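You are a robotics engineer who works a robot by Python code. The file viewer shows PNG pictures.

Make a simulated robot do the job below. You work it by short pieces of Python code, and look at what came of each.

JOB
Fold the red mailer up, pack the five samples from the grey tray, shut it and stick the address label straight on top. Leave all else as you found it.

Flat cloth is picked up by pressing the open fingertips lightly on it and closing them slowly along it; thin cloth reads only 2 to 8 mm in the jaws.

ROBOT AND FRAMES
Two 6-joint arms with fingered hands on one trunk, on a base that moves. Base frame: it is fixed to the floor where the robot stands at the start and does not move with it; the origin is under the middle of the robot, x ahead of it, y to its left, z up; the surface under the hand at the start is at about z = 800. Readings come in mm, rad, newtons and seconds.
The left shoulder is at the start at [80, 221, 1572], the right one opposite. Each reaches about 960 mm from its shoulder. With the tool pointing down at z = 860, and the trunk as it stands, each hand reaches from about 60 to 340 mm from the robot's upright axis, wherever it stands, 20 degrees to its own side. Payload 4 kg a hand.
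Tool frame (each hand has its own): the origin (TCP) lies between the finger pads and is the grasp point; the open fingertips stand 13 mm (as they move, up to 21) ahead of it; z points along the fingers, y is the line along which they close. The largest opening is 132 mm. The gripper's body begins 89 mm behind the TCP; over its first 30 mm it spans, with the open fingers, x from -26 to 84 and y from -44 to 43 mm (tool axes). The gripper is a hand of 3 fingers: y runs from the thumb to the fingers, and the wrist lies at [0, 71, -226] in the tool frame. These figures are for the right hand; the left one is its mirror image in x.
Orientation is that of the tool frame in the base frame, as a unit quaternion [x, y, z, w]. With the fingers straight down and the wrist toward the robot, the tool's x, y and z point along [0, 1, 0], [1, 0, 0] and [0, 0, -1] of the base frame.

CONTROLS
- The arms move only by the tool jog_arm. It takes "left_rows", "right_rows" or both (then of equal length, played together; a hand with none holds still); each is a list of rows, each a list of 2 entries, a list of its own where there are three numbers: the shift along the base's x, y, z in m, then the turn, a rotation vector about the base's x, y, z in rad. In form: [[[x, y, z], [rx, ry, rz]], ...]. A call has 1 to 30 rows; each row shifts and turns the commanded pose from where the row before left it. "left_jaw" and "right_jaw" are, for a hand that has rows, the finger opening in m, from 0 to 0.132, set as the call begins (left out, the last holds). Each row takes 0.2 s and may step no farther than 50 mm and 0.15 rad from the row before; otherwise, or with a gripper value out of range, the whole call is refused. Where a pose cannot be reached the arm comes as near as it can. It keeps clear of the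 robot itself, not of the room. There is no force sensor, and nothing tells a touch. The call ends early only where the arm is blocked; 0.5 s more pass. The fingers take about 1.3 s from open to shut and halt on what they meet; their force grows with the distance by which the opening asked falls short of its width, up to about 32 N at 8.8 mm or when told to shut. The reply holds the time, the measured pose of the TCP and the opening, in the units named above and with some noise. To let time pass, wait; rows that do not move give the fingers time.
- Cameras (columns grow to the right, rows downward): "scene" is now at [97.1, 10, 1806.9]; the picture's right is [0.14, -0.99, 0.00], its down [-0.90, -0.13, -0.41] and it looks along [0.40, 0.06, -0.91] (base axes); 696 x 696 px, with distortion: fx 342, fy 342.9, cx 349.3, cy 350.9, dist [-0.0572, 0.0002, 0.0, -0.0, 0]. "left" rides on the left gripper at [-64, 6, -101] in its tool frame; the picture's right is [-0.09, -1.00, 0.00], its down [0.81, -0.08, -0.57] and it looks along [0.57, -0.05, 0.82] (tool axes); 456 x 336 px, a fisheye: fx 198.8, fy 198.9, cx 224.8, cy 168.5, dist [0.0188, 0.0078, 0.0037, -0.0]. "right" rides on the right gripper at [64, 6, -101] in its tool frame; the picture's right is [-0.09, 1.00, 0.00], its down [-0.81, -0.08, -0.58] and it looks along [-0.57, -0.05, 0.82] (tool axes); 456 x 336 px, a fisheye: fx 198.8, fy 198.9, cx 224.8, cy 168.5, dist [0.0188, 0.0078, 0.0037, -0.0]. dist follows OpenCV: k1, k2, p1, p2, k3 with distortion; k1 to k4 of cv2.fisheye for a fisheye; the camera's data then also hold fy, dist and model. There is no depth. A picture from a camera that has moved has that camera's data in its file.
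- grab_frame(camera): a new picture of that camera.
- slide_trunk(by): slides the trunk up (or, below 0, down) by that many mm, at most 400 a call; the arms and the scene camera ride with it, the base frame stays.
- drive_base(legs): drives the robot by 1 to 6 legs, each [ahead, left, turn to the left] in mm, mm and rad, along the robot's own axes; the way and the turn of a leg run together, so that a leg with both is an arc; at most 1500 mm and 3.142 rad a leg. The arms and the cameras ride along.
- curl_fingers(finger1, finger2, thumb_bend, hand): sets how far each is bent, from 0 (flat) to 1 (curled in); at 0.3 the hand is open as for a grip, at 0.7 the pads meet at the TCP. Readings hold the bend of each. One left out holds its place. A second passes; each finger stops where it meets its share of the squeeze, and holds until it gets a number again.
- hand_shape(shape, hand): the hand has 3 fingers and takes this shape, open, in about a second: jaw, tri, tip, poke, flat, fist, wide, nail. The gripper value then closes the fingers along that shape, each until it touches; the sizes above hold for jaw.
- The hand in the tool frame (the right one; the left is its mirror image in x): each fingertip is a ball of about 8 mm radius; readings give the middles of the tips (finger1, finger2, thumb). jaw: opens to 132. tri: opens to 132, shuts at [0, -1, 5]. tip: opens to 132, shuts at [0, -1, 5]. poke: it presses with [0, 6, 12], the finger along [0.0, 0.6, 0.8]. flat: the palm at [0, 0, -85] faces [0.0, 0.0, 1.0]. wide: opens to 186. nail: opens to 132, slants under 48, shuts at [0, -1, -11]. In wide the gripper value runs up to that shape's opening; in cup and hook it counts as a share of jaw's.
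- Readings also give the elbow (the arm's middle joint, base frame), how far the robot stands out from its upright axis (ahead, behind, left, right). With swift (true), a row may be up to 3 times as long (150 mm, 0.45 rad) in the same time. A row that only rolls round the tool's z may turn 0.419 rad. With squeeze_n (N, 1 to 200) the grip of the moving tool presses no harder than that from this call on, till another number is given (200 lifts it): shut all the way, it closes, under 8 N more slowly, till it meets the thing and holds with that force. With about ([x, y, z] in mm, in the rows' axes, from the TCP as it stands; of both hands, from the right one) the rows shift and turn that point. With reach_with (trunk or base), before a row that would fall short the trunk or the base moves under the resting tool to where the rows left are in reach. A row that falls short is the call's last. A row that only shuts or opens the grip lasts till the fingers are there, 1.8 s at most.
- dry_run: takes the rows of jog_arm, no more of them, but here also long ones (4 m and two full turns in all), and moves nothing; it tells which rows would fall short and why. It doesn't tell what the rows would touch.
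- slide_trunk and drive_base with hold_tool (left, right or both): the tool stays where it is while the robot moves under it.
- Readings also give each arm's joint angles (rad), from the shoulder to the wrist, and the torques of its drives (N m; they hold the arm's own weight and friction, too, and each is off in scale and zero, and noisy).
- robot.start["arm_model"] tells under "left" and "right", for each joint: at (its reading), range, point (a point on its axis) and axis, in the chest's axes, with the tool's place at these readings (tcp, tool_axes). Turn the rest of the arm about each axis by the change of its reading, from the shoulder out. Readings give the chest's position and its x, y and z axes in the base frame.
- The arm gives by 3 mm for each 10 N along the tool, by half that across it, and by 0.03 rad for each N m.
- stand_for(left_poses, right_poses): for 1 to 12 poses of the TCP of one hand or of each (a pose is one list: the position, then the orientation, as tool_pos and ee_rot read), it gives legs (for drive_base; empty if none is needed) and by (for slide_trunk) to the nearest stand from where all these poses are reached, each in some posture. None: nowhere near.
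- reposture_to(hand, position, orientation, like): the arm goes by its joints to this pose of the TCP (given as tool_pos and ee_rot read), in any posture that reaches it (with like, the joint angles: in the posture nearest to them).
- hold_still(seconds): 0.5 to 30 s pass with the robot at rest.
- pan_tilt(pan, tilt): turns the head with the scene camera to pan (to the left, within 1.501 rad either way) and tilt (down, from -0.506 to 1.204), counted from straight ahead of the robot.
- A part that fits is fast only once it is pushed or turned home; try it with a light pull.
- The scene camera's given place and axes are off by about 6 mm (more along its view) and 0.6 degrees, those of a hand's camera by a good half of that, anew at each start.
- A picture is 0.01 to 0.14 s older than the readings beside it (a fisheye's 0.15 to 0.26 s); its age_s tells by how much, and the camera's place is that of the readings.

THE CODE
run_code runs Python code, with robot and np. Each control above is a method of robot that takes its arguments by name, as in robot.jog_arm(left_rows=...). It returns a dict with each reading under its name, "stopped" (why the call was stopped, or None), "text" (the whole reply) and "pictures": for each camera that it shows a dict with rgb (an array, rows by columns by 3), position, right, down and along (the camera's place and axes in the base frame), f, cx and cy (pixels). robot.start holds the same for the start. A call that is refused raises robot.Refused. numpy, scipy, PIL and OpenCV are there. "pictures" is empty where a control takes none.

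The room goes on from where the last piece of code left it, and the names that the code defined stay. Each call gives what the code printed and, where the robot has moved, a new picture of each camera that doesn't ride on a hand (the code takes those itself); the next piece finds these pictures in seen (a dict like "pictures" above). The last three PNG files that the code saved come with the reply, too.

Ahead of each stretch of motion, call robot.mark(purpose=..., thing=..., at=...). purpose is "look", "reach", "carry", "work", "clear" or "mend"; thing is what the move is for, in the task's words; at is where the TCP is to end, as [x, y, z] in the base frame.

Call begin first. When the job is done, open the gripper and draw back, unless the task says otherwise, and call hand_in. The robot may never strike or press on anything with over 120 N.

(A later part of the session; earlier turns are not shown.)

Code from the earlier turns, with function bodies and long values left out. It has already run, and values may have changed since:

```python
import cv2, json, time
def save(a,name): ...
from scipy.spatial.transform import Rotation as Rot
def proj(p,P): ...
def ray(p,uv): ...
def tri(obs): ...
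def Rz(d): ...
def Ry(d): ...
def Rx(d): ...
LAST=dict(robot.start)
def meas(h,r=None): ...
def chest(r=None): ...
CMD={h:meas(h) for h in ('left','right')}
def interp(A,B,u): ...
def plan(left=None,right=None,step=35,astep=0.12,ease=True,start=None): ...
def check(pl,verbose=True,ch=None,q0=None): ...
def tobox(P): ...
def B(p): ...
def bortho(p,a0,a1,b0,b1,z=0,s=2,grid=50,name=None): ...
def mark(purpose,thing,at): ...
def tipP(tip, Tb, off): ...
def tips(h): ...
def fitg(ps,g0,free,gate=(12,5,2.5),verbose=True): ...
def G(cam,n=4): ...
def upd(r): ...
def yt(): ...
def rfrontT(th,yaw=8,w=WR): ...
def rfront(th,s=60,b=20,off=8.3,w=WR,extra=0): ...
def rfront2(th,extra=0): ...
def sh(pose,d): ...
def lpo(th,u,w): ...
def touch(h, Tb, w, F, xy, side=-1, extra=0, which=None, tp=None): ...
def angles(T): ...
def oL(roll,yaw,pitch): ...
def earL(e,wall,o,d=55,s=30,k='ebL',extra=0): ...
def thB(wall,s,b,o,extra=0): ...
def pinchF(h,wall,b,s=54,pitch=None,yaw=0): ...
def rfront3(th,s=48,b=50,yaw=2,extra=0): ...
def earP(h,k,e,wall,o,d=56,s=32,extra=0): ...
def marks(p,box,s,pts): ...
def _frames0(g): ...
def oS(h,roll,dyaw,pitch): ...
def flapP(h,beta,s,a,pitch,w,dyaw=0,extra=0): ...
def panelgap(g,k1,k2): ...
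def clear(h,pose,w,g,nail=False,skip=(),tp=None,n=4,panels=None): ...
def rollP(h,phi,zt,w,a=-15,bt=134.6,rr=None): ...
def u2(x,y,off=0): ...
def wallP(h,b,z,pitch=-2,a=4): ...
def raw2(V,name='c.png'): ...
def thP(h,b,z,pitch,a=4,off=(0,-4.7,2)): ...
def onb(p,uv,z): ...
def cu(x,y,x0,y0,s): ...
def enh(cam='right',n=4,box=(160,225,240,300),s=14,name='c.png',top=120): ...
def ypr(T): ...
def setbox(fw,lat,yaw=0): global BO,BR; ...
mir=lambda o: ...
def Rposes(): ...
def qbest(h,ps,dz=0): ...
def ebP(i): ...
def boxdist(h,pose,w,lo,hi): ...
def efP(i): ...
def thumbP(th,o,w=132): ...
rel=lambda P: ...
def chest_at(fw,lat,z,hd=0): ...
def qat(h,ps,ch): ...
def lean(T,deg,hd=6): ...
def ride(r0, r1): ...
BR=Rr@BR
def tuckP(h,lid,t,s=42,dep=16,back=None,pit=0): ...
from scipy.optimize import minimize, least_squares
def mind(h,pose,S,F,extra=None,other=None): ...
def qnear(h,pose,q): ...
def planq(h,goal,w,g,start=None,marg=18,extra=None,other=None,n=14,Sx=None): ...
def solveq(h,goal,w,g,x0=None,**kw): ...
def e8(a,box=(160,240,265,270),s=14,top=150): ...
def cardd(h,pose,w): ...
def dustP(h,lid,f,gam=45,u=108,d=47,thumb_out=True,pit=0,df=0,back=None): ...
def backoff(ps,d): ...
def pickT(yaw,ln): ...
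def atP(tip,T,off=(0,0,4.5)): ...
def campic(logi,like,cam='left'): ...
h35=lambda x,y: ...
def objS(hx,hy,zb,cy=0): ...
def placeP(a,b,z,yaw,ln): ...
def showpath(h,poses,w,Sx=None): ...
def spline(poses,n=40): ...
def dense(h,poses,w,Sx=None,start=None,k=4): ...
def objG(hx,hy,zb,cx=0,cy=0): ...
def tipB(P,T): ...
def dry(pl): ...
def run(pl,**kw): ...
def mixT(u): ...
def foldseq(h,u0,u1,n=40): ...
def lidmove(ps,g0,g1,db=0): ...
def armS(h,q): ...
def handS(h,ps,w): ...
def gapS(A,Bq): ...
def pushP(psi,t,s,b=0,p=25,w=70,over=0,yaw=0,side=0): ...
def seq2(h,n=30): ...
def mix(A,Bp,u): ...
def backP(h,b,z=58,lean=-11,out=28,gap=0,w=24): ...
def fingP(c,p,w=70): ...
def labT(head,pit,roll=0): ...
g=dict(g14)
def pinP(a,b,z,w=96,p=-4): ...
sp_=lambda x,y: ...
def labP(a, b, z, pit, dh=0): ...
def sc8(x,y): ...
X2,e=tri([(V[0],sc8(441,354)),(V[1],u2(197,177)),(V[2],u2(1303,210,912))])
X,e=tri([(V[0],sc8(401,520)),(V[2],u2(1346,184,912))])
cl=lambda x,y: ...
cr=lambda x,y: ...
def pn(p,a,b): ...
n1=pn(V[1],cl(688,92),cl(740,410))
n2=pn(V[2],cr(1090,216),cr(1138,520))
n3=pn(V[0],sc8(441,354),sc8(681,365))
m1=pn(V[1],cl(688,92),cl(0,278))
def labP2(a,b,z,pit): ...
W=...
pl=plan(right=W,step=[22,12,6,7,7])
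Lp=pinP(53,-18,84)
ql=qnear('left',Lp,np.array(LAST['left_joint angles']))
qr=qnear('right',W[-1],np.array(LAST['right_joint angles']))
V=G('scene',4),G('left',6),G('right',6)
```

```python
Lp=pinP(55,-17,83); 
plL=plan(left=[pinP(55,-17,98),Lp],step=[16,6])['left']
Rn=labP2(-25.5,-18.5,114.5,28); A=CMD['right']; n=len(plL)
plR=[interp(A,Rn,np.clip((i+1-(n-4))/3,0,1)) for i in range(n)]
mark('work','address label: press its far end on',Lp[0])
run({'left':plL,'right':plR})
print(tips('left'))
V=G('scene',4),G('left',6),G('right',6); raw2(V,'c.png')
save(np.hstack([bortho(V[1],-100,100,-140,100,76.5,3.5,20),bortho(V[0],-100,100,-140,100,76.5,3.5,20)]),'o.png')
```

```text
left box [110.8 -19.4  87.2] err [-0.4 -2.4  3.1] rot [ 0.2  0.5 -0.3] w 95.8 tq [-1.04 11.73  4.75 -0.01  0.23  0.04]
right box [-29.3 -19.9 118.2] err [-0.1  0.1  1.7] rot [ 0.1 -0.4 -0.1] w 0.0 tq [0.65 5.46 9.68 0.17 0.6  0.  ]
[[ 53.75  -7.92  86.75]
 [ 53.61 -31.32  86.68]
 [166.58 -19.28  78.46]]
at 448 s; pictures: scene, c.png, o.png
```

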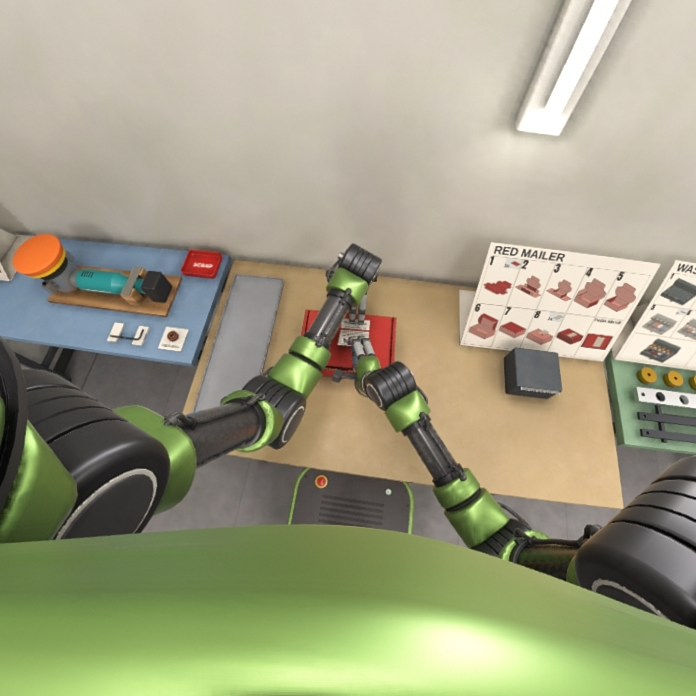

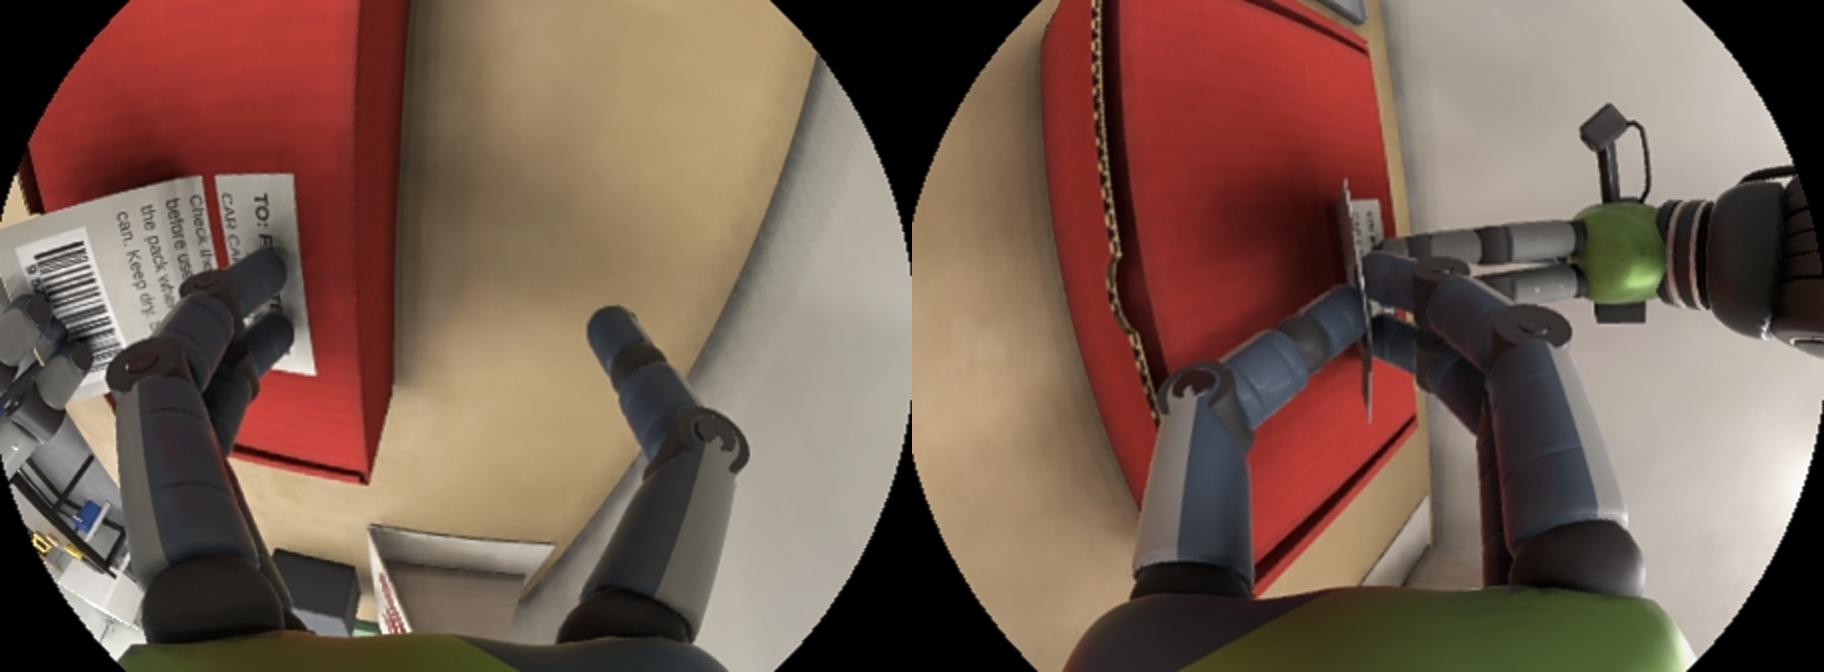

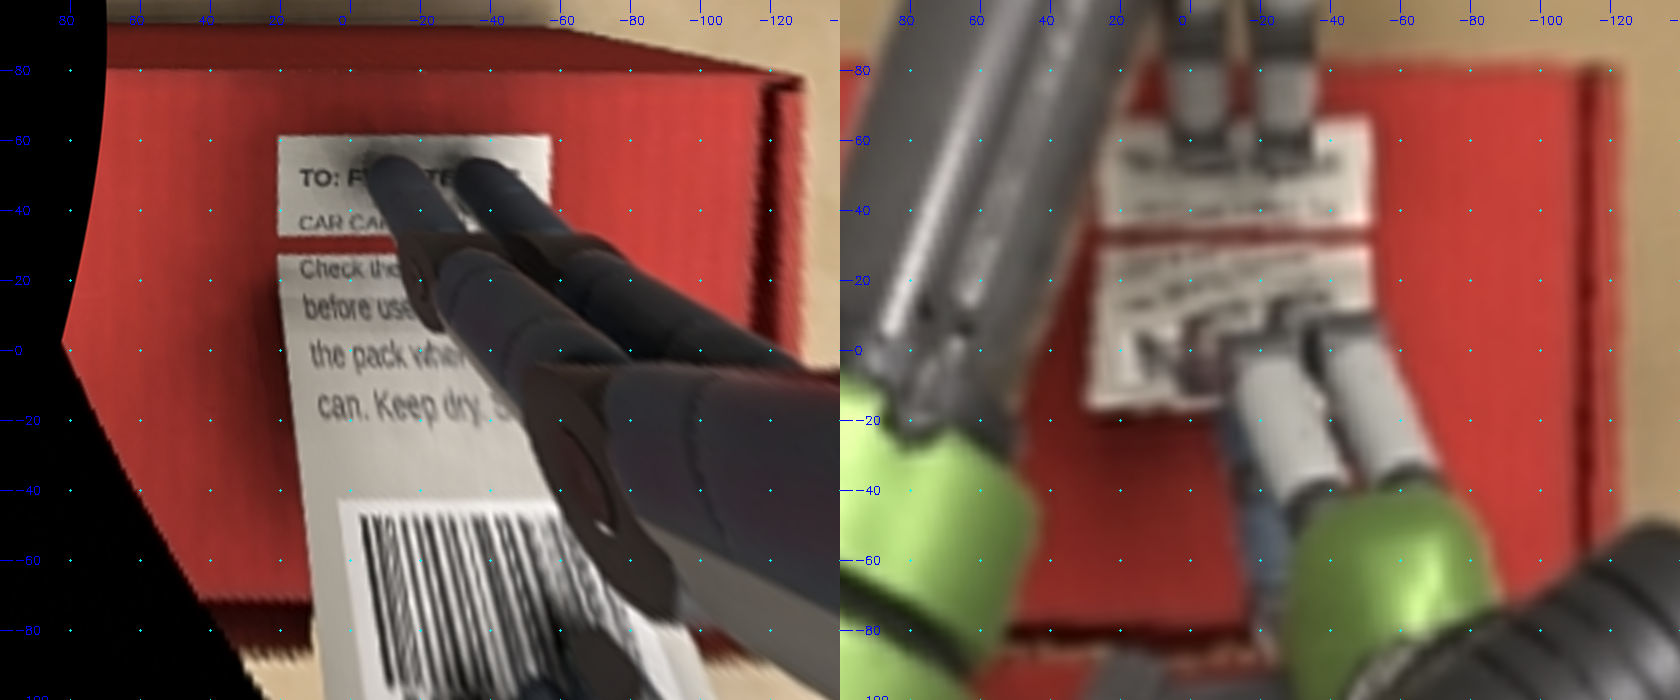

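```python
A=CMD['right']
Tr=Rz(8)@A[1]
Wp=[A,(A[0]+BR@np.array([-22,-2,6]),A[1]),(A[0]+BR@np.array([-48,-10,12]),A[1]),(A[0]+BR@np.array([-68,-70,32]),Rz(3)@A[1]),(A[0]+BR@np.array([-62,-175,60]),Tr)]
pl=plan(right=spline(Wp,40),step=[14]*10+[36]*30); print(dry(pl)[:120]); dense('right',pl['right'],14)
mark('clear','address label',Wp[-1][0])
run({'right':[A]},rj=14,quiet=True)
run(pl)
V=G('scene',4),G('left',6),G('right',6); raw2(V,'c.png')
save(np.hstack([bortho(V[1],-100,100,-140,100,76.5,3.5,20),bortho(V[0],-100,100,-140,100,76.5,3.5,20)]),'o.png')
```

```text
every row is in reach
right fingertips at the last pose, as now bent (base frame): [[583.0, 91.0, 981.0], [596.0, 71.0, 
hand (3.3, 'front/thmid', array([-31., -20., 117.])) obj None
right box [ -91.7 -194.5  176.5] err [-0.5  0.5 -0. ] rot [ 0.1 -0.1 -0.5] w 14.3 tq [ 0.77 -1.27  9.14  0.5   0.43  0.08]
at 453 s; pictures: scene, c.png, o.png
```

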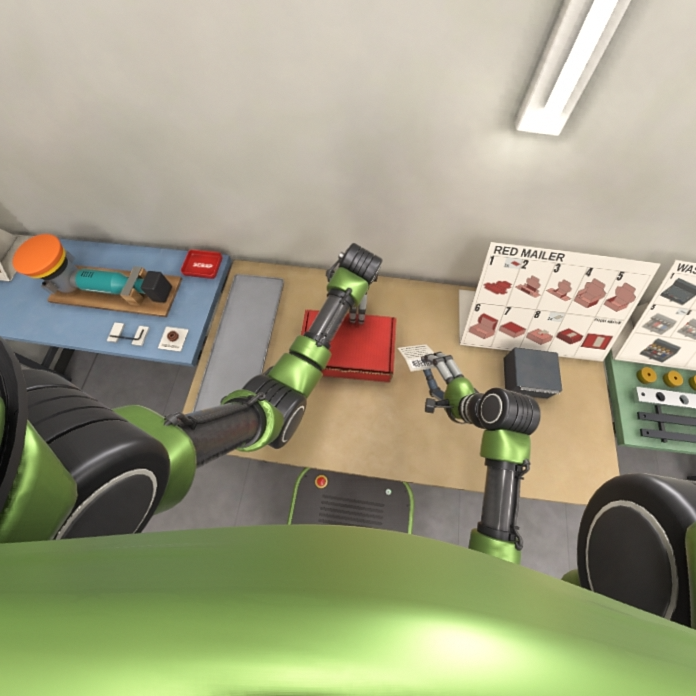

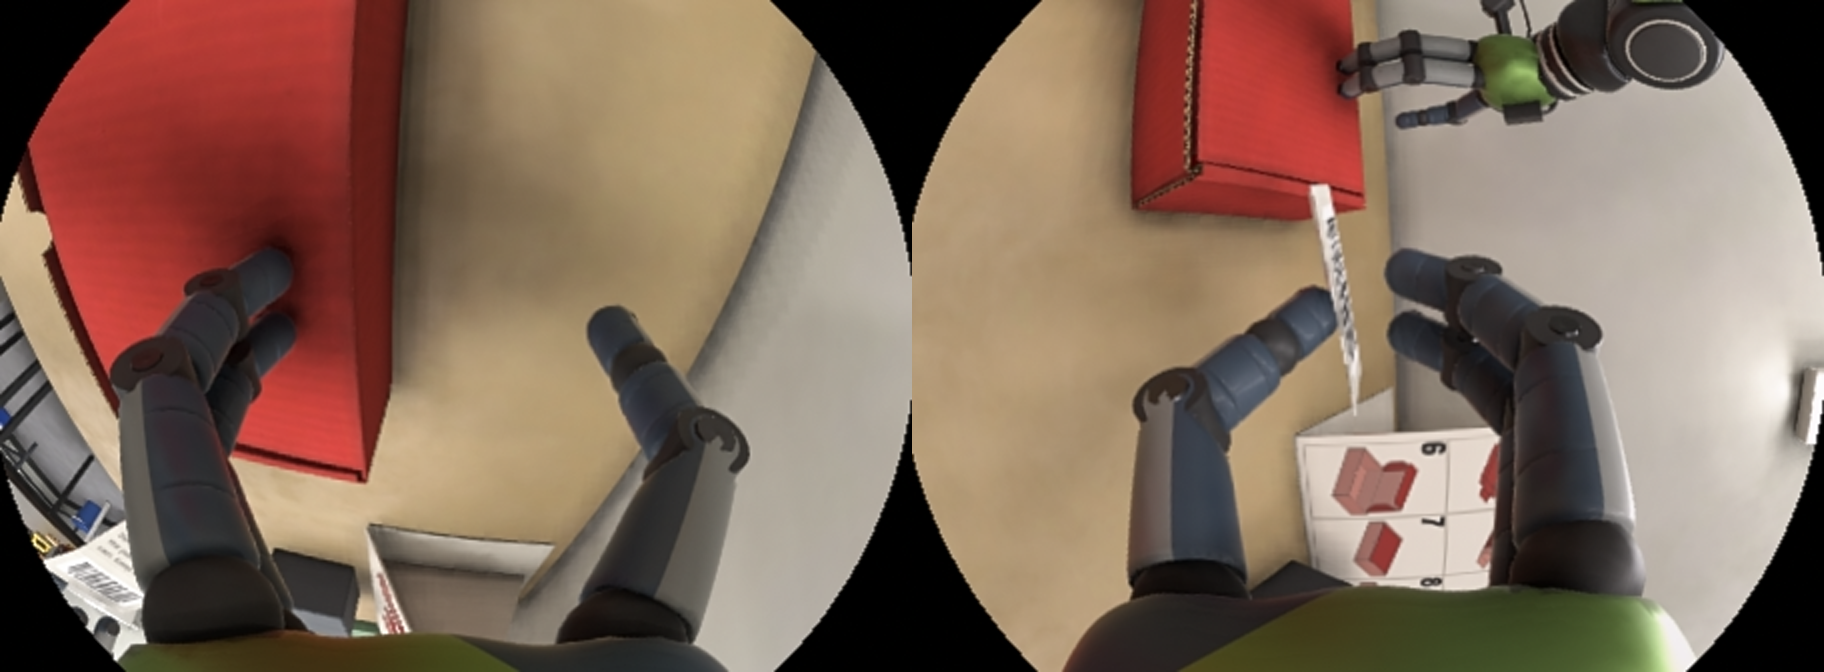

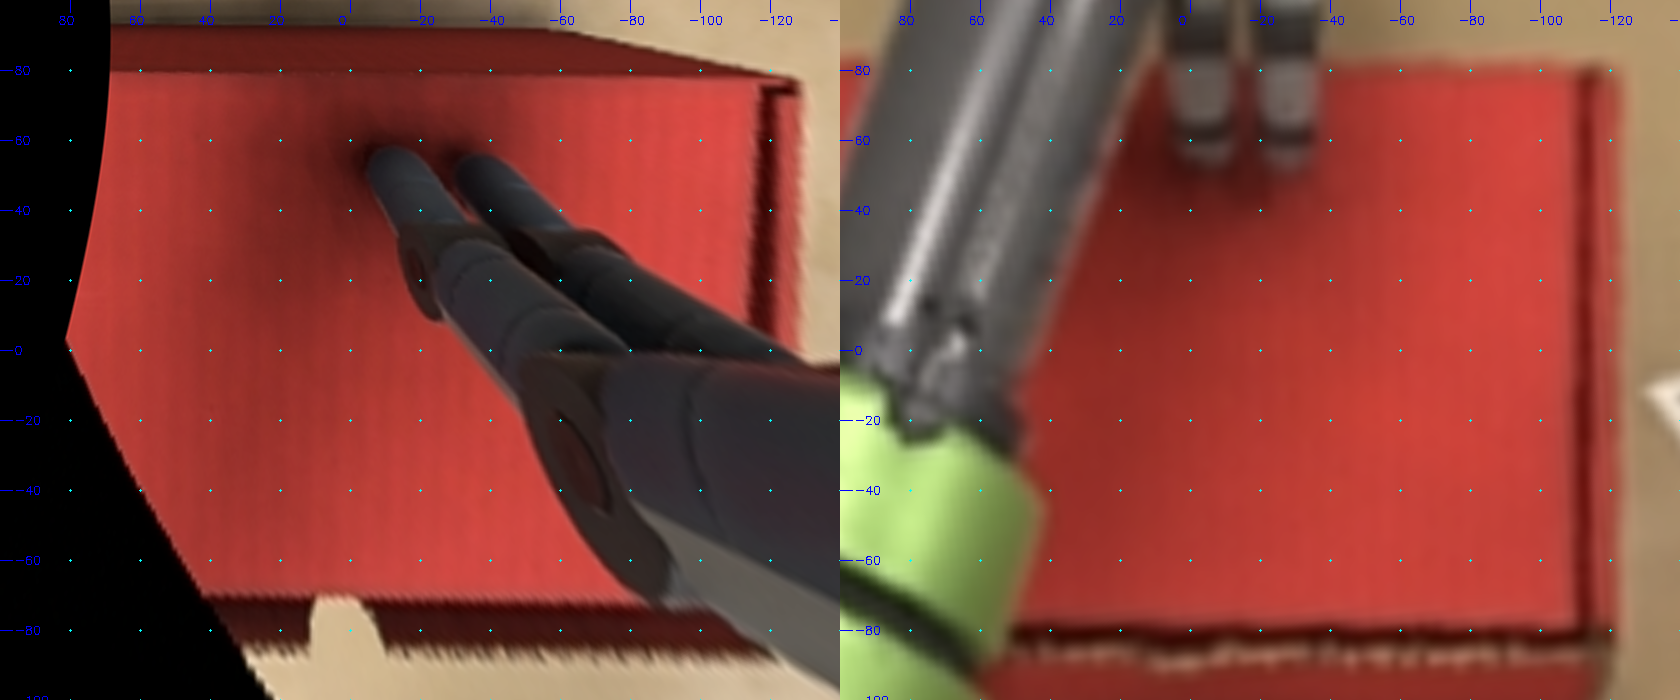

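```python
Rr=G('right',12); Sc=G('scene',12); Ll=G('left',12)
save(cv2.resize(Rr['rgb'][80:220,160:280],None,fx=7,fy=7,interpolation=cv2.INTER_CUBIC),'a.png')
save(cv2.resize(Sc['rgb'][330:410,385:465],None,fx=12,fy=12,interpolation=cv2.INTER_CUBIC),'s.png')
save(cv2.resize(Ll['rgb'][240:336,0:100],None,fx=9,fy=9,interpolation=cv2.INTER_CUBIC),'b.png')
print(LAST['text']); print(tips('left'))
```

```text
clock: 452.7
left_tool_pos: [756.6, 282.9, 885.1]
left_ee_rot: [0.758, -0.651, -0.027, 0.028]
left_gripper_width: 95.4
left_shape: jaw
left_bend: [0.41, 0.41, 0.41]
left_fingertips: [[-11.6, 55.2, 4.3], [12.3, 55.3, 5.4], [-0.4, -56.3, 4.3]]
left_joint angles: [-0.339, 0.309, 0.0, 1.379, -0.246, -1.115, -2.719]
left_joint torques: [-0.82, 9.81, 0.38, 4.62, -0.11, -0.07, -0.13]
left_elbow: [368.9, 352.1, 1115.2]
right_tool_pos: [582.7, 78.4, 976.5]
right_ee_rot: [0.457, 0.718, 0.497, 0.168]
right_gripper_width: 14.3
right_shape: jaw
right_bend: [0.66, 0.66, 0.66]
right_fingertips: [[12.6, 15.2, 5.0], [-12.6, 15.2, 4.4], [0.2, -15.8, 4.3]]
right_joint angles: [0.049, -0.52, 0.0, 2.269, 0.368, -1.492, -0.449]
right_joint torques: [0.77, -1.27, 0.17, 9.14, 0.5, 0.43, 0.08]
right_elbow: [116.4, -60.5, 1115.9]
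right joints allow a turn about the tool's z of: [0.698, -2.269]
trunk travel left (down, up): [-713.0, 127.0]
robot x, y, heading: [166.3, 160.7, 0.108]
stands out: [682.0, 290.0, 312.0, 297.0]
chest position: [169.1, 155.5, 1460.5]
chest axes: [[0.9939, 0.1101, -0.0012], [-0.1101, 0.9939, 0.0004], [0.0013, -0.0003, 1.0]]
head pan, tilt: [0.141, 1.148]
[[ 56.57  -7.69  85.15]
 [ 56.28 -31.58  83.95]
 [167.68 -19.36  76.45]]
at 453 s; pictures: a.png, s.png, b.png
```

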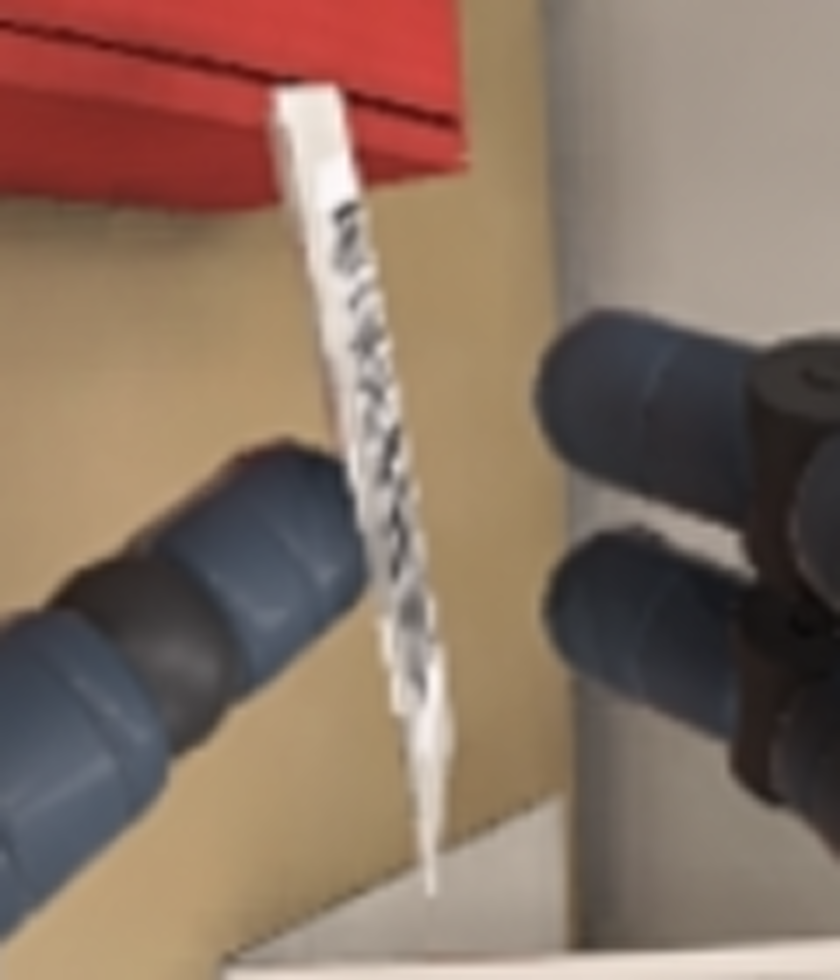

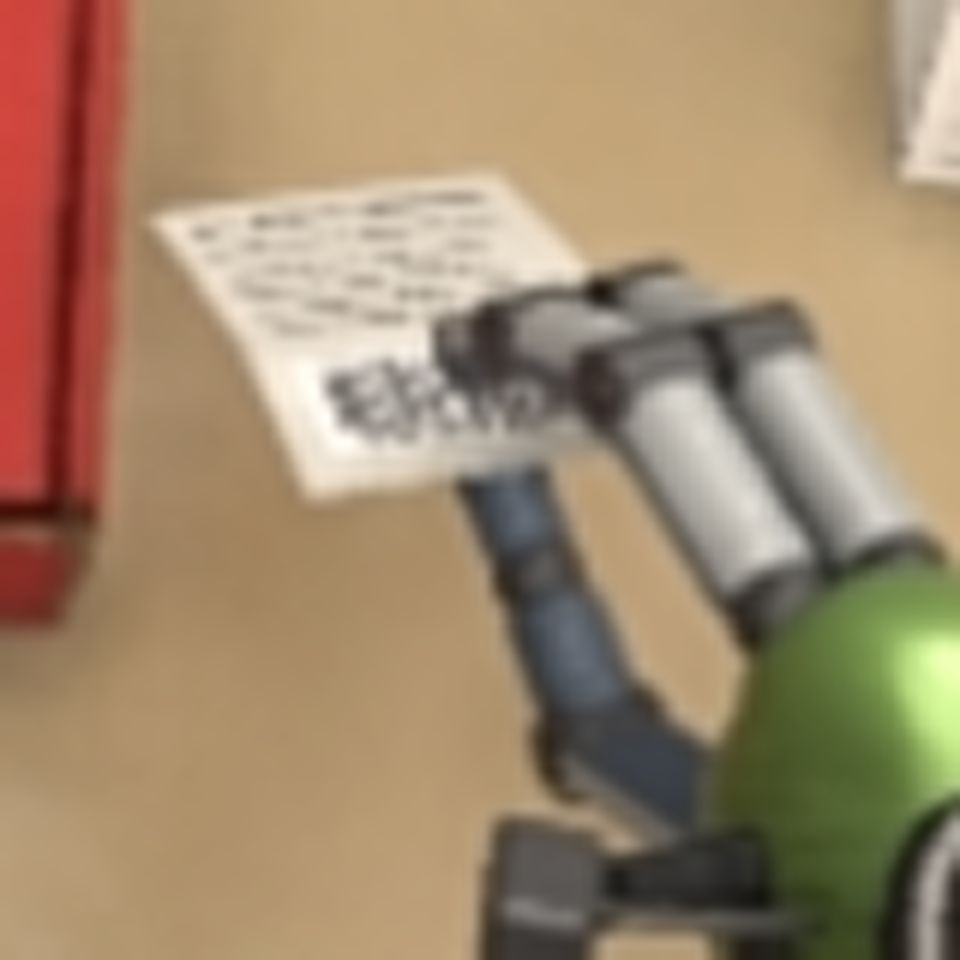

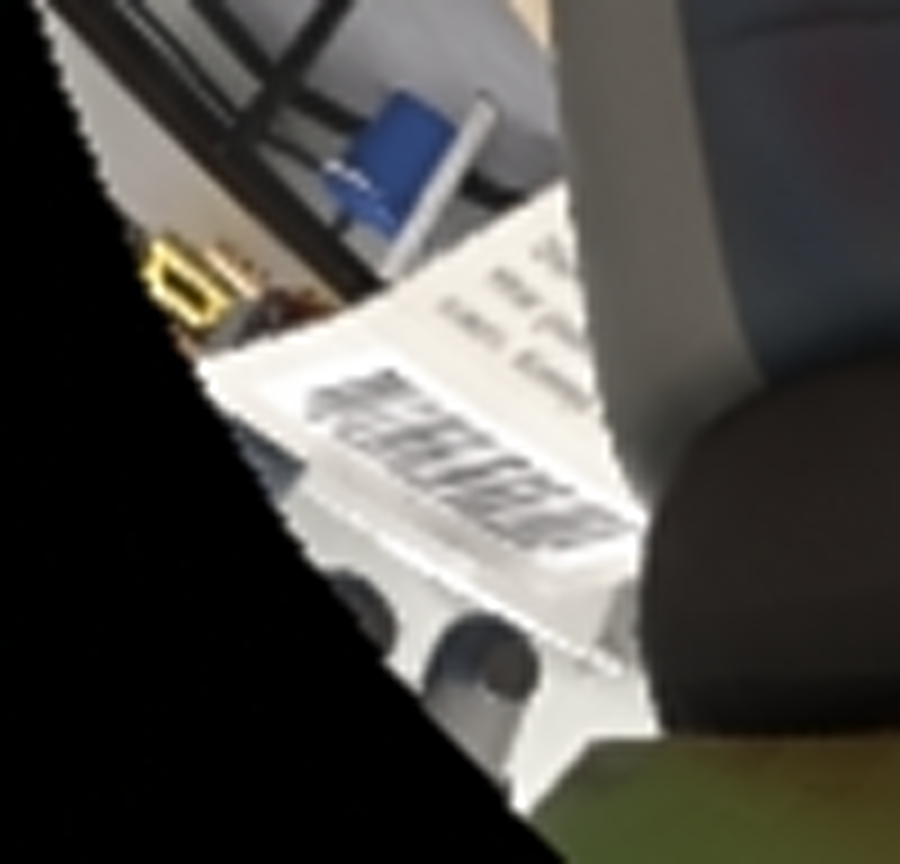

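```python
cr=lambda x,y:(160+(x+.5)/7-.5,80+(y+.5)/7-.5); cs_=lambda x,y:(385+(x+.5)/12-.5,330+(y+.5)/12-.5); cl=lambda x,y:((x+.5)/9-.5,240+(y+.5)/9-.5)
P,T=meas('right'); loc=lambda X:T.T@(X-P)
for nm,obs in (('nl',[(Rr,cr(338,84)),(Sc,cs_(306,497)),(Ll,cl(192,360))]),('nl RS',[(Rr,cr(338,84)),(Sc,cs_(306,497))]),('nl RL',[(Rr,cr(338,84)),(Ll,cl(192,360))]),('fl',[(Rr,cr(274,97)),(Sc,cs_(150,218))]),('nr',[(Rr,cr(432,897)),(Ll,cl(632,678))])):
    X,e=tri(obs); print(nm,tobox(X).round(1),loc(X).round(1),e)
print('fr',[ (z,onb(Sc,cs_(500,172),z).round(1)) for z in (105,110,115)],'fl',[ (z,onb(Sc,cs_(150,218),z).round(1)) for z in (105,110,115)])
Tl=BR.T@T; print(Tl, tips('right'))
# label axes in the tool frame as they were in the pinch
T0_=Ry(20)@labT(20.3,2); print('width axis in pinch',(T0_.T@np.array([-0.027,1,-0.055])).round(3))
```

```text
nl [-107.7 -153.4  173. ] [ 42.4 -10.5   7.5] [array([-8.5, -2. ]), array([ 0.8, -1.5]), array([-0.9,  1.5])]
nl RS [-112.  -153.8  179.8] [45.2 -6.8  0.9] [array([-3.8, -5.2]), array([ 1.4, -0.8])]
nl RL [-102.3 -151.9  172.5] [41.5 -8.3 12.5] [array([-3.7, -2.9]), array([1.1, 2.2])]
fl [ -22.9 -128.3  103.7] [ 16.9 -28.2 115.4] [array([-0.7, -0.9]), array([ 0.5, -0.3])]
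nr [ -80.9 -234.1  170.8] [-40.8   0.   -6.7] [array([8.2, 2.3]), array([-0.8, -4.3])]
fr [(105, array([  -6.4, -201.4,  105. ])), (110, array([  -8.9, -200.5,  110. ])), (115, array([ -11.4, -199.5,  115. ]))] fl [(105, array([ -24.4, -127.1,  105. ])), (110, array([ -26.7, -126.6,  110. ])), (115, array([ -29.1, -126. ,  115. ]))]
[[-0.39  0.5   0.77]
 [ 0.9   0.01  0.45]
 [ 0.21  0.87 -0.45]] [[ -85.18 -180.87  190.13]
 [ -75.78 -203.69  185.03]
 [ -96.28 -192.61  160.9 ]]
width axis in pinch [ 0.94 -0.05  0.34]
at 453 s; pictures: none, as the robot has not moved
```

```python
X,e=tri([(Rr,cr(272,95)),(Sc,cs_(306,497)),(Ll,cl(192,360))]); print('nl',tobox(X).round(1),loc(X).round(1),e)
LW,LL=76.5,115.
def labpts(x,P,T):
    R=T@Rot.from_rotvec(x[3:6]).as_matrix(); o=P+T@x[:3]   # label frame: x left, y normal up, z along
    pts={}; c=o.copy(); ang=0
    for i in range(4):
        pts['l%d'%i]=c+R[:,0]*LW/2; pts['r%d'%i]=c-R[:,0]*LW/2; pts['c%d'%i]=c.copy()
        if i==3: break
        if i>0: ang+=x[5+i]
        c=c+LL/3*(R[:,2]*np.cos(ang)-R[:,1]*np.sin(ang))
    return pts,R
obs=[(Rr,'l0',cr(272,95),1),(Rr,'r0',cr(432,897),1),(Rr,'l1',cr(342,84),.5),(Sc,'l0',cs_(306,497),.7),(Sc,'l3',cs_(150,218),.7),(Sc,'r3',cs_(500,172),.7),(Sc,'l1',cs_(240,348),.3),(Ll,'l0',cl(192,360),.5),(Ll,'r0',cl(632,678),.5),(Ll,'l1',cl(378,295),.2)]
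def res(x):
    pts,_=labpts(x,P,T); r=[]
    for p,k,uv,w in obs:
        d=proj(p,pts[k])-np.array(uv)
        if p is Sc: d=d-x[8:10]
        r+=list(w*d)
    return np.r_[r,x[8:10]*0.3,(x[7]-0.08)*8]
so=least_squares(res,np.array([4,-9,-7,-0.1,-0.35,0,0.35,0.08,0,0])); x=so.x; print(x.round(3),so.fun.round(1))
pts,R=labpts(x,P,T); print({k:tobox(v).round(0).tolist() for k,v in pts.items() if k[0]=='c'}); print('label axes in tool',(T.T@R).round(3)); print('in box',(BR.T@R).round(3))
xl=x.copy(); print('thumb in label frame',(R.T@(P+T@np.array(LAST['right_fingertips'][2])-pts['c0'])).round(1))
```

```text
nl [-108.8 -153.9  171. ] [ 41.9 -12.8   7.4] [array([-3. , -2.3]), array([ 0.8, -0.7]), array([-0.3, -0.1])]
[ 2.86 -8.06 -1.22 -0.04 -0.22 -0.09  0.26  0.08  1.28 -0.97] [-0.1  0.6  0.8 -0.5 -0.   0.4  0.3 -0.3  0.   0.  -0.3 -0.   0.3  0.3  0.4  0.8 -2.9 -4.  -0.   0.7  0.4 -0.3  0. ]
{'c0': [-98.0, -193.0, 171.0], 'c1': [-65.0, -183.0, 154.0], 'c2': [-37.0, -175.0, 129.0], 'c3': [-11.0, -168.0, 102.0]}
label axes in tool [[ 0.97  0.1  -0.22]
 [-0.09  0.99  0.05]
 [ 0.22 -0.03  0.97]]
in box [[-0.25  0.43  0.87]
 [ 0.97  0.08  0.24]
 [ 0.03  0.9  -0.44]]
thumb in label frame [-0.7 -8.1  5.5]
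at 453 s; pictures: none, as the robot has not moved
```

```python
RL=T.T@R; oL_=xl[:3].copy()
def labQ(c0,phi,RL_=None,o=None):
    RL_=RL if RL_ is None else RL_; o=oL_ if o is None else o
    z=np.array([np.cos(np.radians(phi)),0,-np.sin(np.radians(phi))]); xx=np.array([0.008,1,0]); xx=xx-z*(xx@z); xx/=np.linalg.norm(xx)
    return tipP(c0,np.array([xx,np.cross(z,xx),z]).T@RL_.T,o)
Hv=labQ((-42,-19,163),26); A=CMD['right']
plR=plan(right=spline([A,(B([-62,-110,178]),mix(A,Hv,0.6)),Hv],30),step=30)['right']
Lh=pinP(44,-17,135,p=-14); A2=CMD['left']
plL=plan(left=[(A2[0]+[0,0,22],A2[1]),Lh],step=18)['left']
plR=[A]+plR; n=max(len(plL),len(plR)); plL+=[plL[-1]]*(n-len(plL)); plR+=[plR[-1]]*(n-len(plR))
pl={'left':plL,'right':plR}; check(pl); t=dry(pl); print(t[:100])
def gap2(lp,rp,wl=96,wr=14):
    ql=qnear('left',lp,np.array(LAST['left_joint angles'])); qr=qnear('right',rp,np.array([-0.85,-0.35,0,2.06,-0.14,-1.21,0.5]))
    return round(gapS(np.vstack([armS('right',qr),handS('right',rp,wr)]),np.vstack([armS('left',ql),handS('left',lp,wl)])))
print(gap2(Lh,Hv))
for phi in (50,58,66):
    c0=(-14.7-38.3*np.cos(np.radians(phi)),-19,77+38.3*np.sin(np.radians(phi))); rp=labQ(c0,phi)
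    print(phi,qat('right',rp,chest()),clear('right',rp,14,g,n=2),[gap2(pinP(a,-17,84,p=p),rp) for a,p in ((44,-14),(32,-14),(32,-22),(15,-22))])
print(qat('left',pinP(32,-17,84,p=-14),chest()),qat('left',pinP(32,-17,84,p=-22),chest()),clear('left',pinP(32,-17,84,p=-22),96,g,n=8))
```

```text
left 9 rows; q end [-0.31  0.39  1.39 -0.15 -1.35 -2.79] min [-0.33  0.3   1.39 -0.24 -1.35 -2.79] max [-0.31  0.39  1.43 -0.15 -1.12 -2.73] maxdq 0.12  
right 9 rows; q end [-0.77 -0.2   2.02 -0.06 -1.4   0.61] min [-0.77 -0.51  2.02 -0.06 -1.5  -0.44] max [ 0.04 -0.2   2.26  0.36 -1.38  0.61] maxdq 0.20  
every row is in reach
left fingertips at the last pose, as now bent (base frame): [[687.0, 286.0, 93
43
50 [-0.62 -0.03  1.82  0.22 -1.71  0.55] [('lid/thtip', 11.8), ('tuck/thmid', 17.9)] [26, 25, 26, 20]
58 [-0.57  0.06  1.76  0.31 -1.85  0.56] [('lid/thtip', 15.4), ('tuck/thmid', 26.2)] [17, 15, 21, 14]
66 [-0.53  0.14  1.67  0.39 -1.98  0.58] [('lid/thtip', 18.4), ('tuck/thmid', 33.9)] [7, 4, 12, 5]
[-0.31  0.35  1.3  -0.16 -1.23 -2.76] [-0.29  0.45  1.13 -0.11 -1.28 -2.79] [('lid/f1tip', -1.7), ('table/thtip', 34.2), ('back/f2tip', 40.8), ('base/thtip', 60.3), ('dustR/f2tip', 75.9), ('inR/f2tip', 80.7), ('stripR/f2tip', 80.7), ('ebR/f2tip', 84.2)]
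at 453 s; pictures: scene
```

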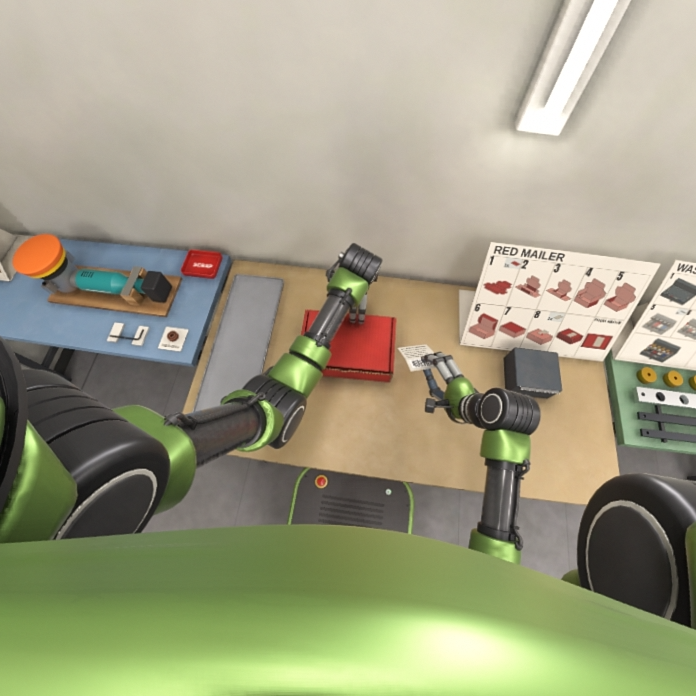

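```python
Lh=pinP(44,-17,135,p=-20)
plL=plan(left=[(A2[0]+[0,0,22],A2[1]),Lh],step=18)['left']
n=max(len(plL),len(plR)); plL+=[plL[-1]]*(n-len(plL)); plR+=[plR[-1]]*(n-len(plR))
mark('mend','address label that stayed on the thumb',Hv[0])
run({'left':plL,'right':plR})
upd(robot.hold_still(seconds=0.5))
V=G('scene',6),G('left',8),G('right',8); raw2(V,'c.png'); save(cv2.resize(V[0]['rgb'][285:405,285:415],None,fx=8,fy=8,interpolation=cv2.INTER_CUBIC),'s.png')
save(np.hstack([cv2.resize(V[1]['rgb'][75:245,0:170],None,fx=6,fy=6,interpolation=cv2.INTER_CUBIC),cv2.resize(V[2]['rgb'][75:245,165:265],None,fx=6,fy=6,interpolation=cv2.INTER_CUBIC)]),'a.png')
```

```text
left box [ 98.5 -20.  119.3] err [ 0.1 -3.  -1.2] rot [ 0.2  0.2 -0.2] w 96.3 tq [-0.05 16.6   6.21 -0.34  0.04 -0.2 ]
right box [-34.1 -21.6 168.8] err [ 2.5  0.7 -0.1] rot [-0.2 -0.3  0.1] w 14.9 tq [1.47 5.95 9.43 0.   0.49 0.03]
at 456 s; pictures: scene, c.png, s.png, a.png
```

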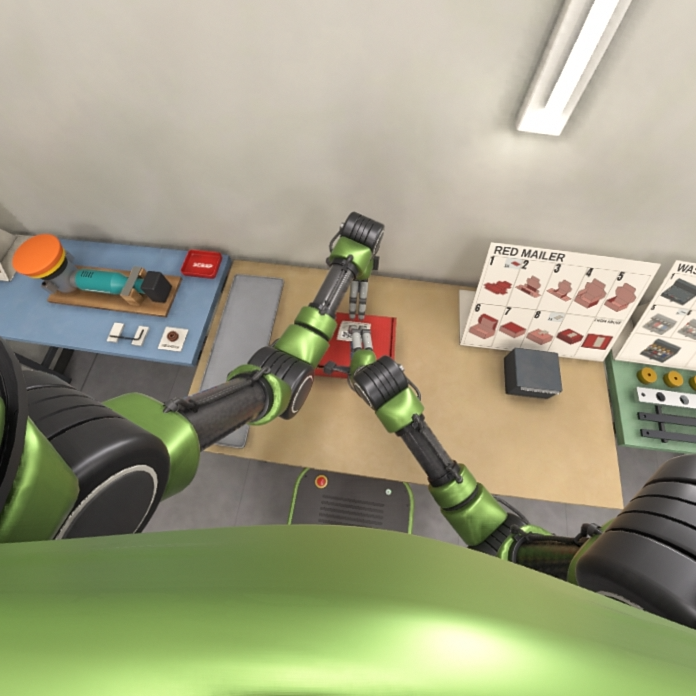

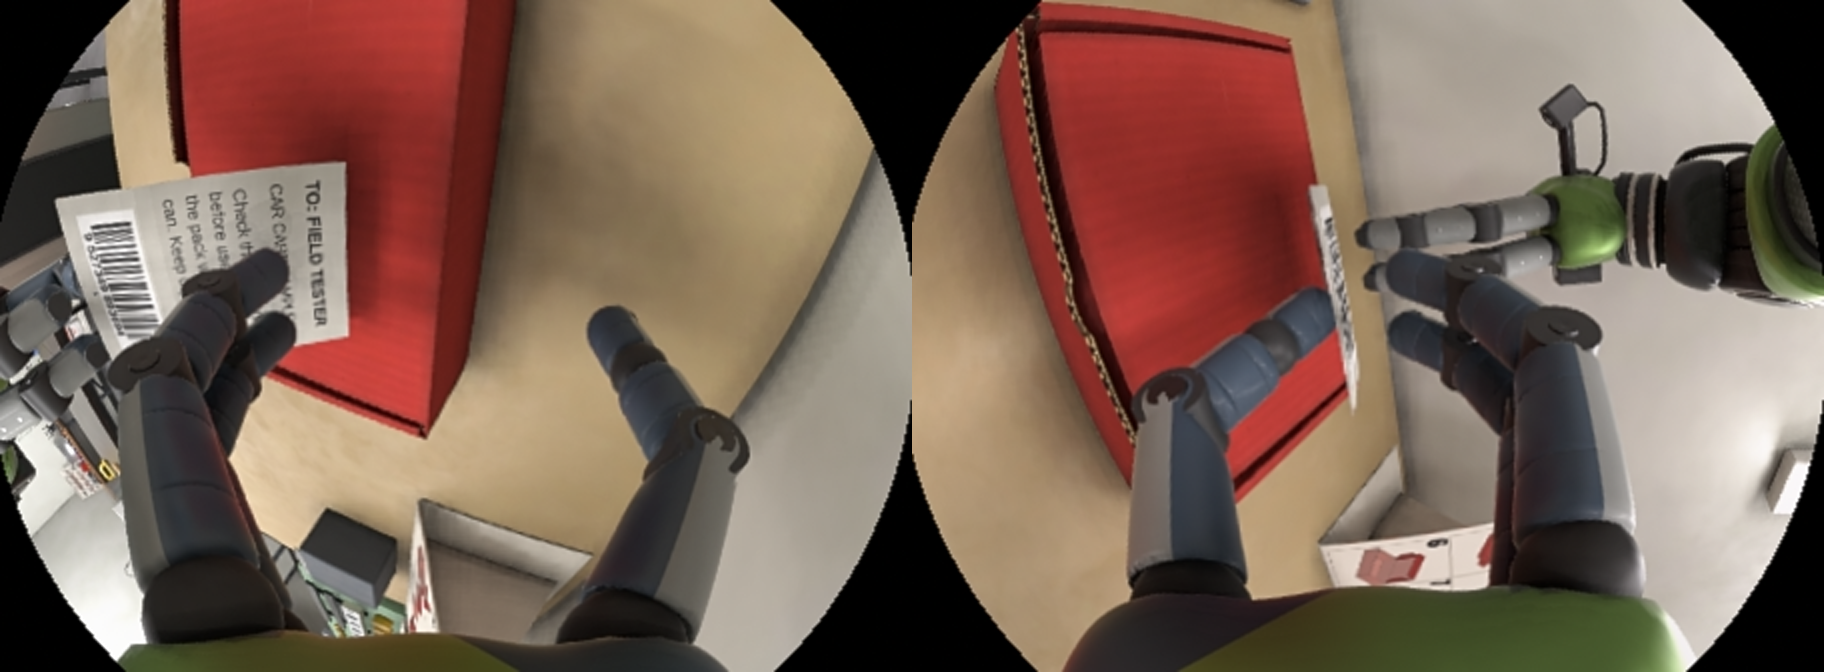

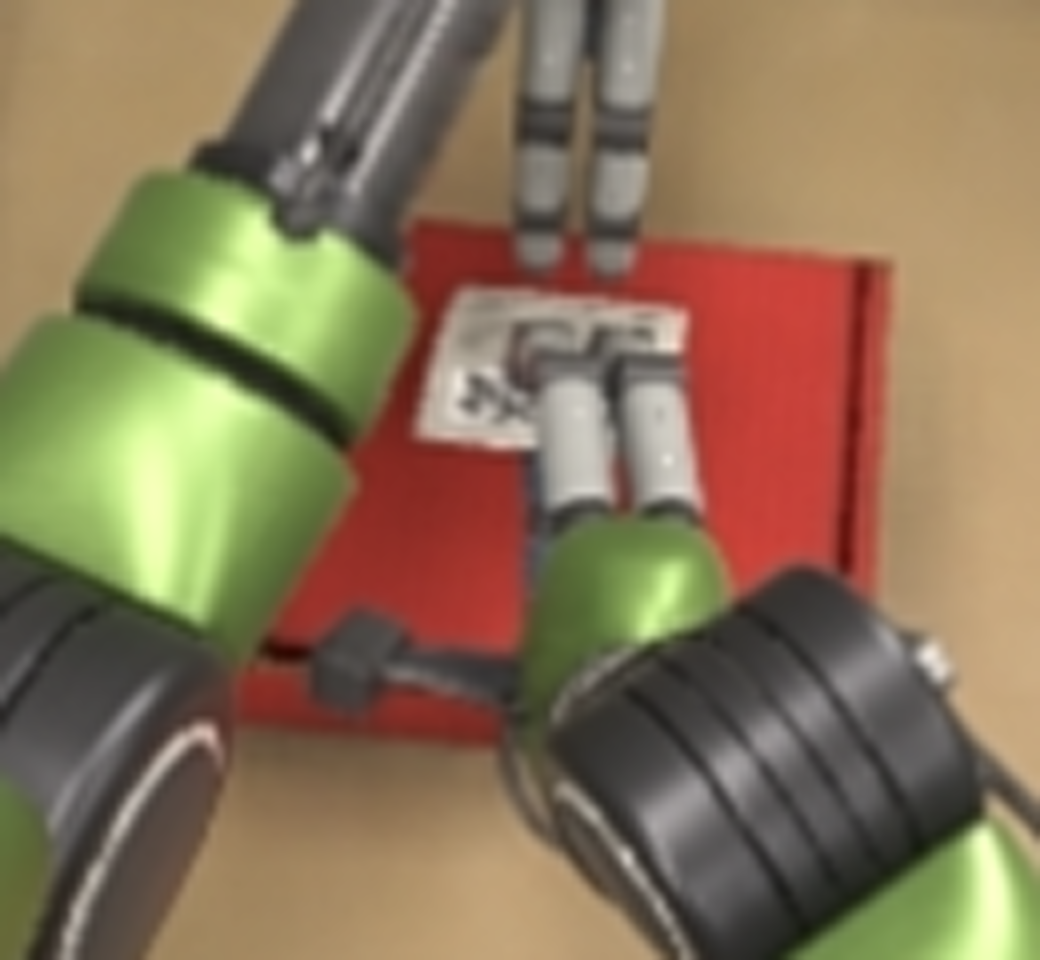

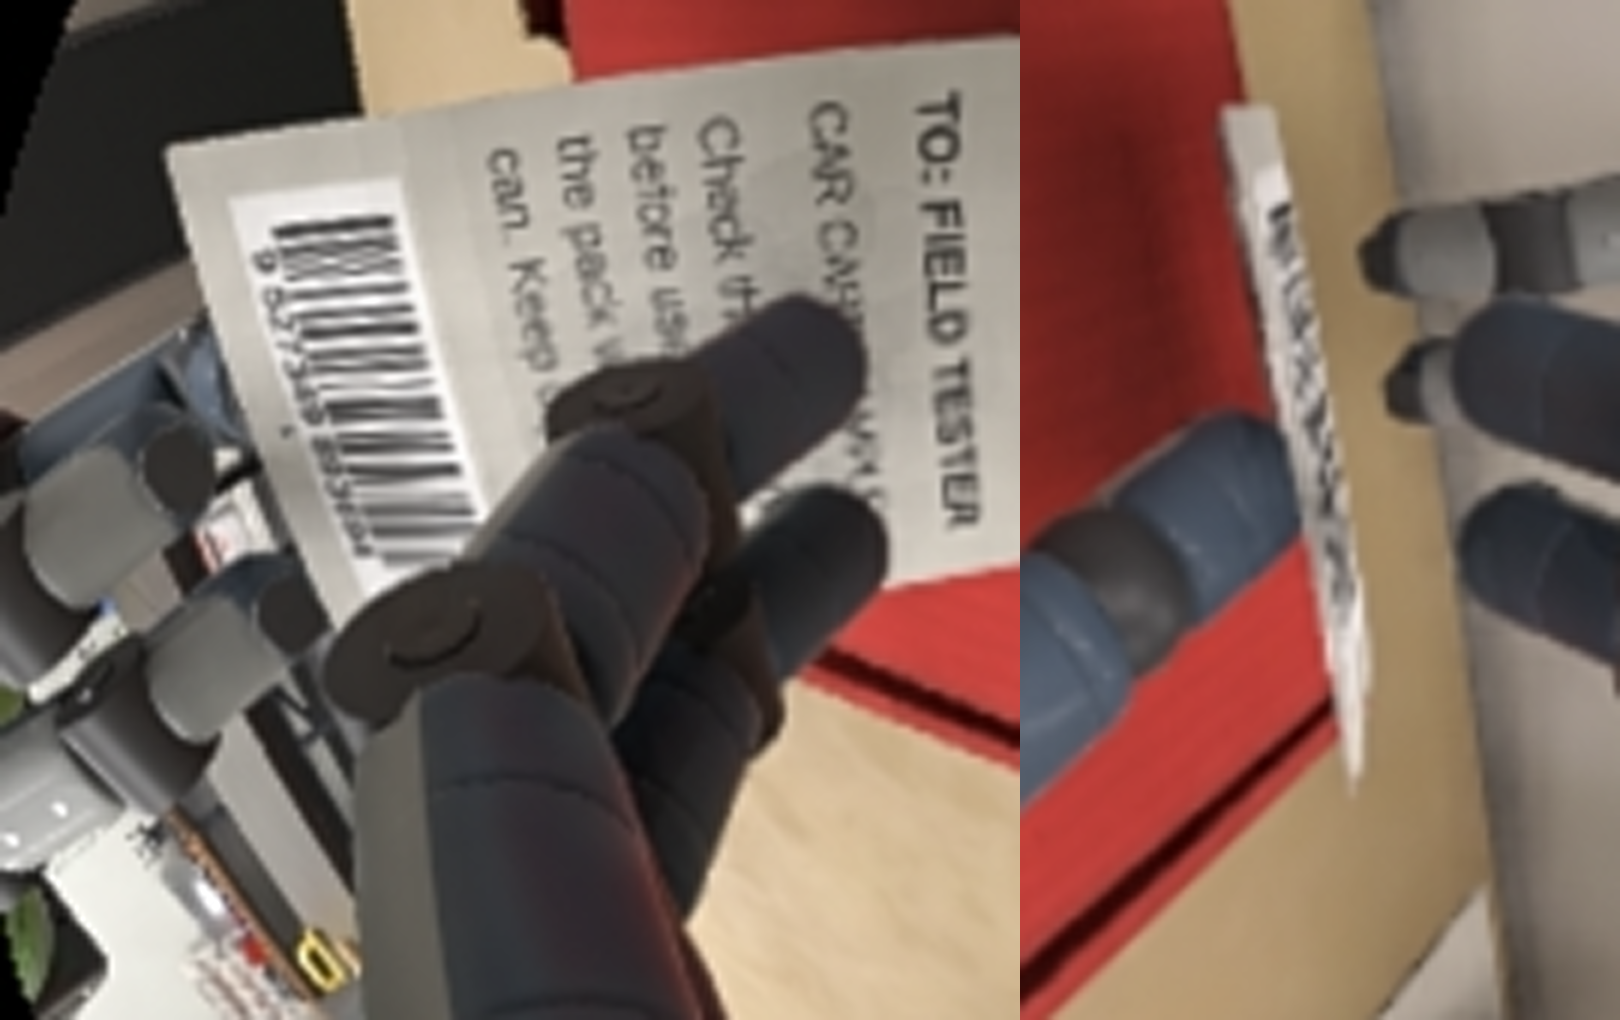

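```python
cl=lambda x,y:((x+.5)/6-.5,75+(y+.5)/6-.5); cr=lambda x,y:(165+(x-1020+.5)/6-.5,75+(y+.5)/6-.5)
P,T=meas('right'); Sc,Ll,Rr=V
obs=[(Rr,'l0',cr(1221,112),1),(Rr,'r0',cr(1354,795),1),(Rr,'l1',cr(1277,104),.3),(Sc,'l0',sc8(416,438),.5),(Sc,'l3',sc8(459,284),.5),(Sc,'r3',sc8(689,307),.5),(Ll,'l0',cl(164,145),1),(Ll,'l3',u2(345,162),1),(Ll,'r3',u2(349,337),1)]
so=least_squares(res,xl); x=so.x; print(x.round(3),so.fun.round(1))
pts,R=labpts(x,P,T); print({k:tobox(v).round(1).tolist() for k,v in pts.items() if k[0]=='c' or k[1]=='3'}); print('in box',(BR.T@R).round(3))
print('thumb in label frame',(R.T@(P+T@np.array(LAST['right_fingertips'][2])-pts['c0'])).round(1))
RL=T.T@R; oL_=x[:3].copy(); xl=x.copy()
print([onb(Ll,u2(x_,y_),77).round(1) for x_,y_ in ((464,2),(448,200),(428,428))])
```

```text
[ 4.25 -8.51 -4.44 -0.12 -0.23 -0.09  0.36  0.13  1.05  0.25] [-0.5 -1.5  0.5  1.9  1.2 -0.3  0.2 -0.3  0.1  0.2 -0.1  0.2  0.5  0.6  0.5 -0.4  0.5 -0.2  0.3  0.1  0.4]
{'c0': [-42.6, -17.7, 164.1], 'c1': [-7.0, -18.3, 150.0], 'c2': [21.3, -18.8, 124.1], 'l3': [46.8, 19.1, 95.0], 'r3': [45.3, -57.4, 94.6], 'c3': [46.1, -19.1, 94.8]}
in box [[ 0.02  0.37  0.93]
 [ 1.   -0.01 -0.02]
 [ 0.    0.93 -0.37]]
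thumb in label frame [-1.8 -8.9  7.8]
[array([78.9, 77.3, 77. ]), array([79.8,  5.1, 77. ]), array([  79. , -119.6,   77. ])]
at 456 s; pictures: none, as the robot has not moved
```

```python
off=BR.T@(meas('right')[0]-CMD['right'][0]); print(off)
def layP(al,phi,far=(62.,77.),dz=0):
    h2=np.array([far[0]-76.4*np.cos(np.radians(al)),far[1]+76.4*np.sin(np.radians(al))])
    c0=np.array([h2[0]-38.3*np.cos(np.radians(phi)),-18.5,h2[1]+38.3*np.sin(np.radians(phi))+dz])-off*[0.5,1,0]
    return labQ(c0,phi)
W=[layP(46,22,dz=3),layP(45,23),layP(36,28),layP(24,36),layP(12,45),layP(1.0,52)]
print([tobox(p[0]).round(1) for p in W],clear('right',W[-1],14,g,n=2),gap2(CMD['left'],W[-1]))
pl=plan(right=W,step=[14,5,9,9,9,8],astep=0.09); check(pl); print(dry(pl)[:40])
mark('carry','address label',W[-1][0])
run(pl)
V=G('scene',4),G('left',6),G('right',6); raw2(V,'c.png')
save(np.hstack([bortho(V[1],-100,100,-140,100,76.5,3.5,20),bortho(V[0],-100,100,-140,100,76.5,3.5,20)]),'o.png')
```

```text
[ 2.61  0.64 -0.14]
[array([-19.2, -22.9, 153.9]), array([-19.8, -22.9, 150.5]), array([-25.8, -22.9, 143.6]), array([-30.6, -22.9, 133. ]), array([-31.4, -22.9, 120.8]), array([-29.5, -22.9, 108.2])] [('lid/thtip', 11.5), ('tuck/thmid', 21.0)] 27
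right 10 rows; q end [-0.57  0.03  1.78  0.29 -1.82  0.52] min [-0.76 -0.2   1.78 -0.06 -1.82  0.52] max [-0.57  0.03  2.01  0.29 -1.36  0.59] maxdq 0.08  
every row is in reach
right fingertips a
right box [-29.8 -20.5 108.4] err [-0.3  2.4  0.2] rot [ 0.  -0.   0.1] w 14.1 tq [ 1.84 12.33  9.44  0.47  0.16  0.09]
at 458 s; pictures: scene, c.png, o.png
```

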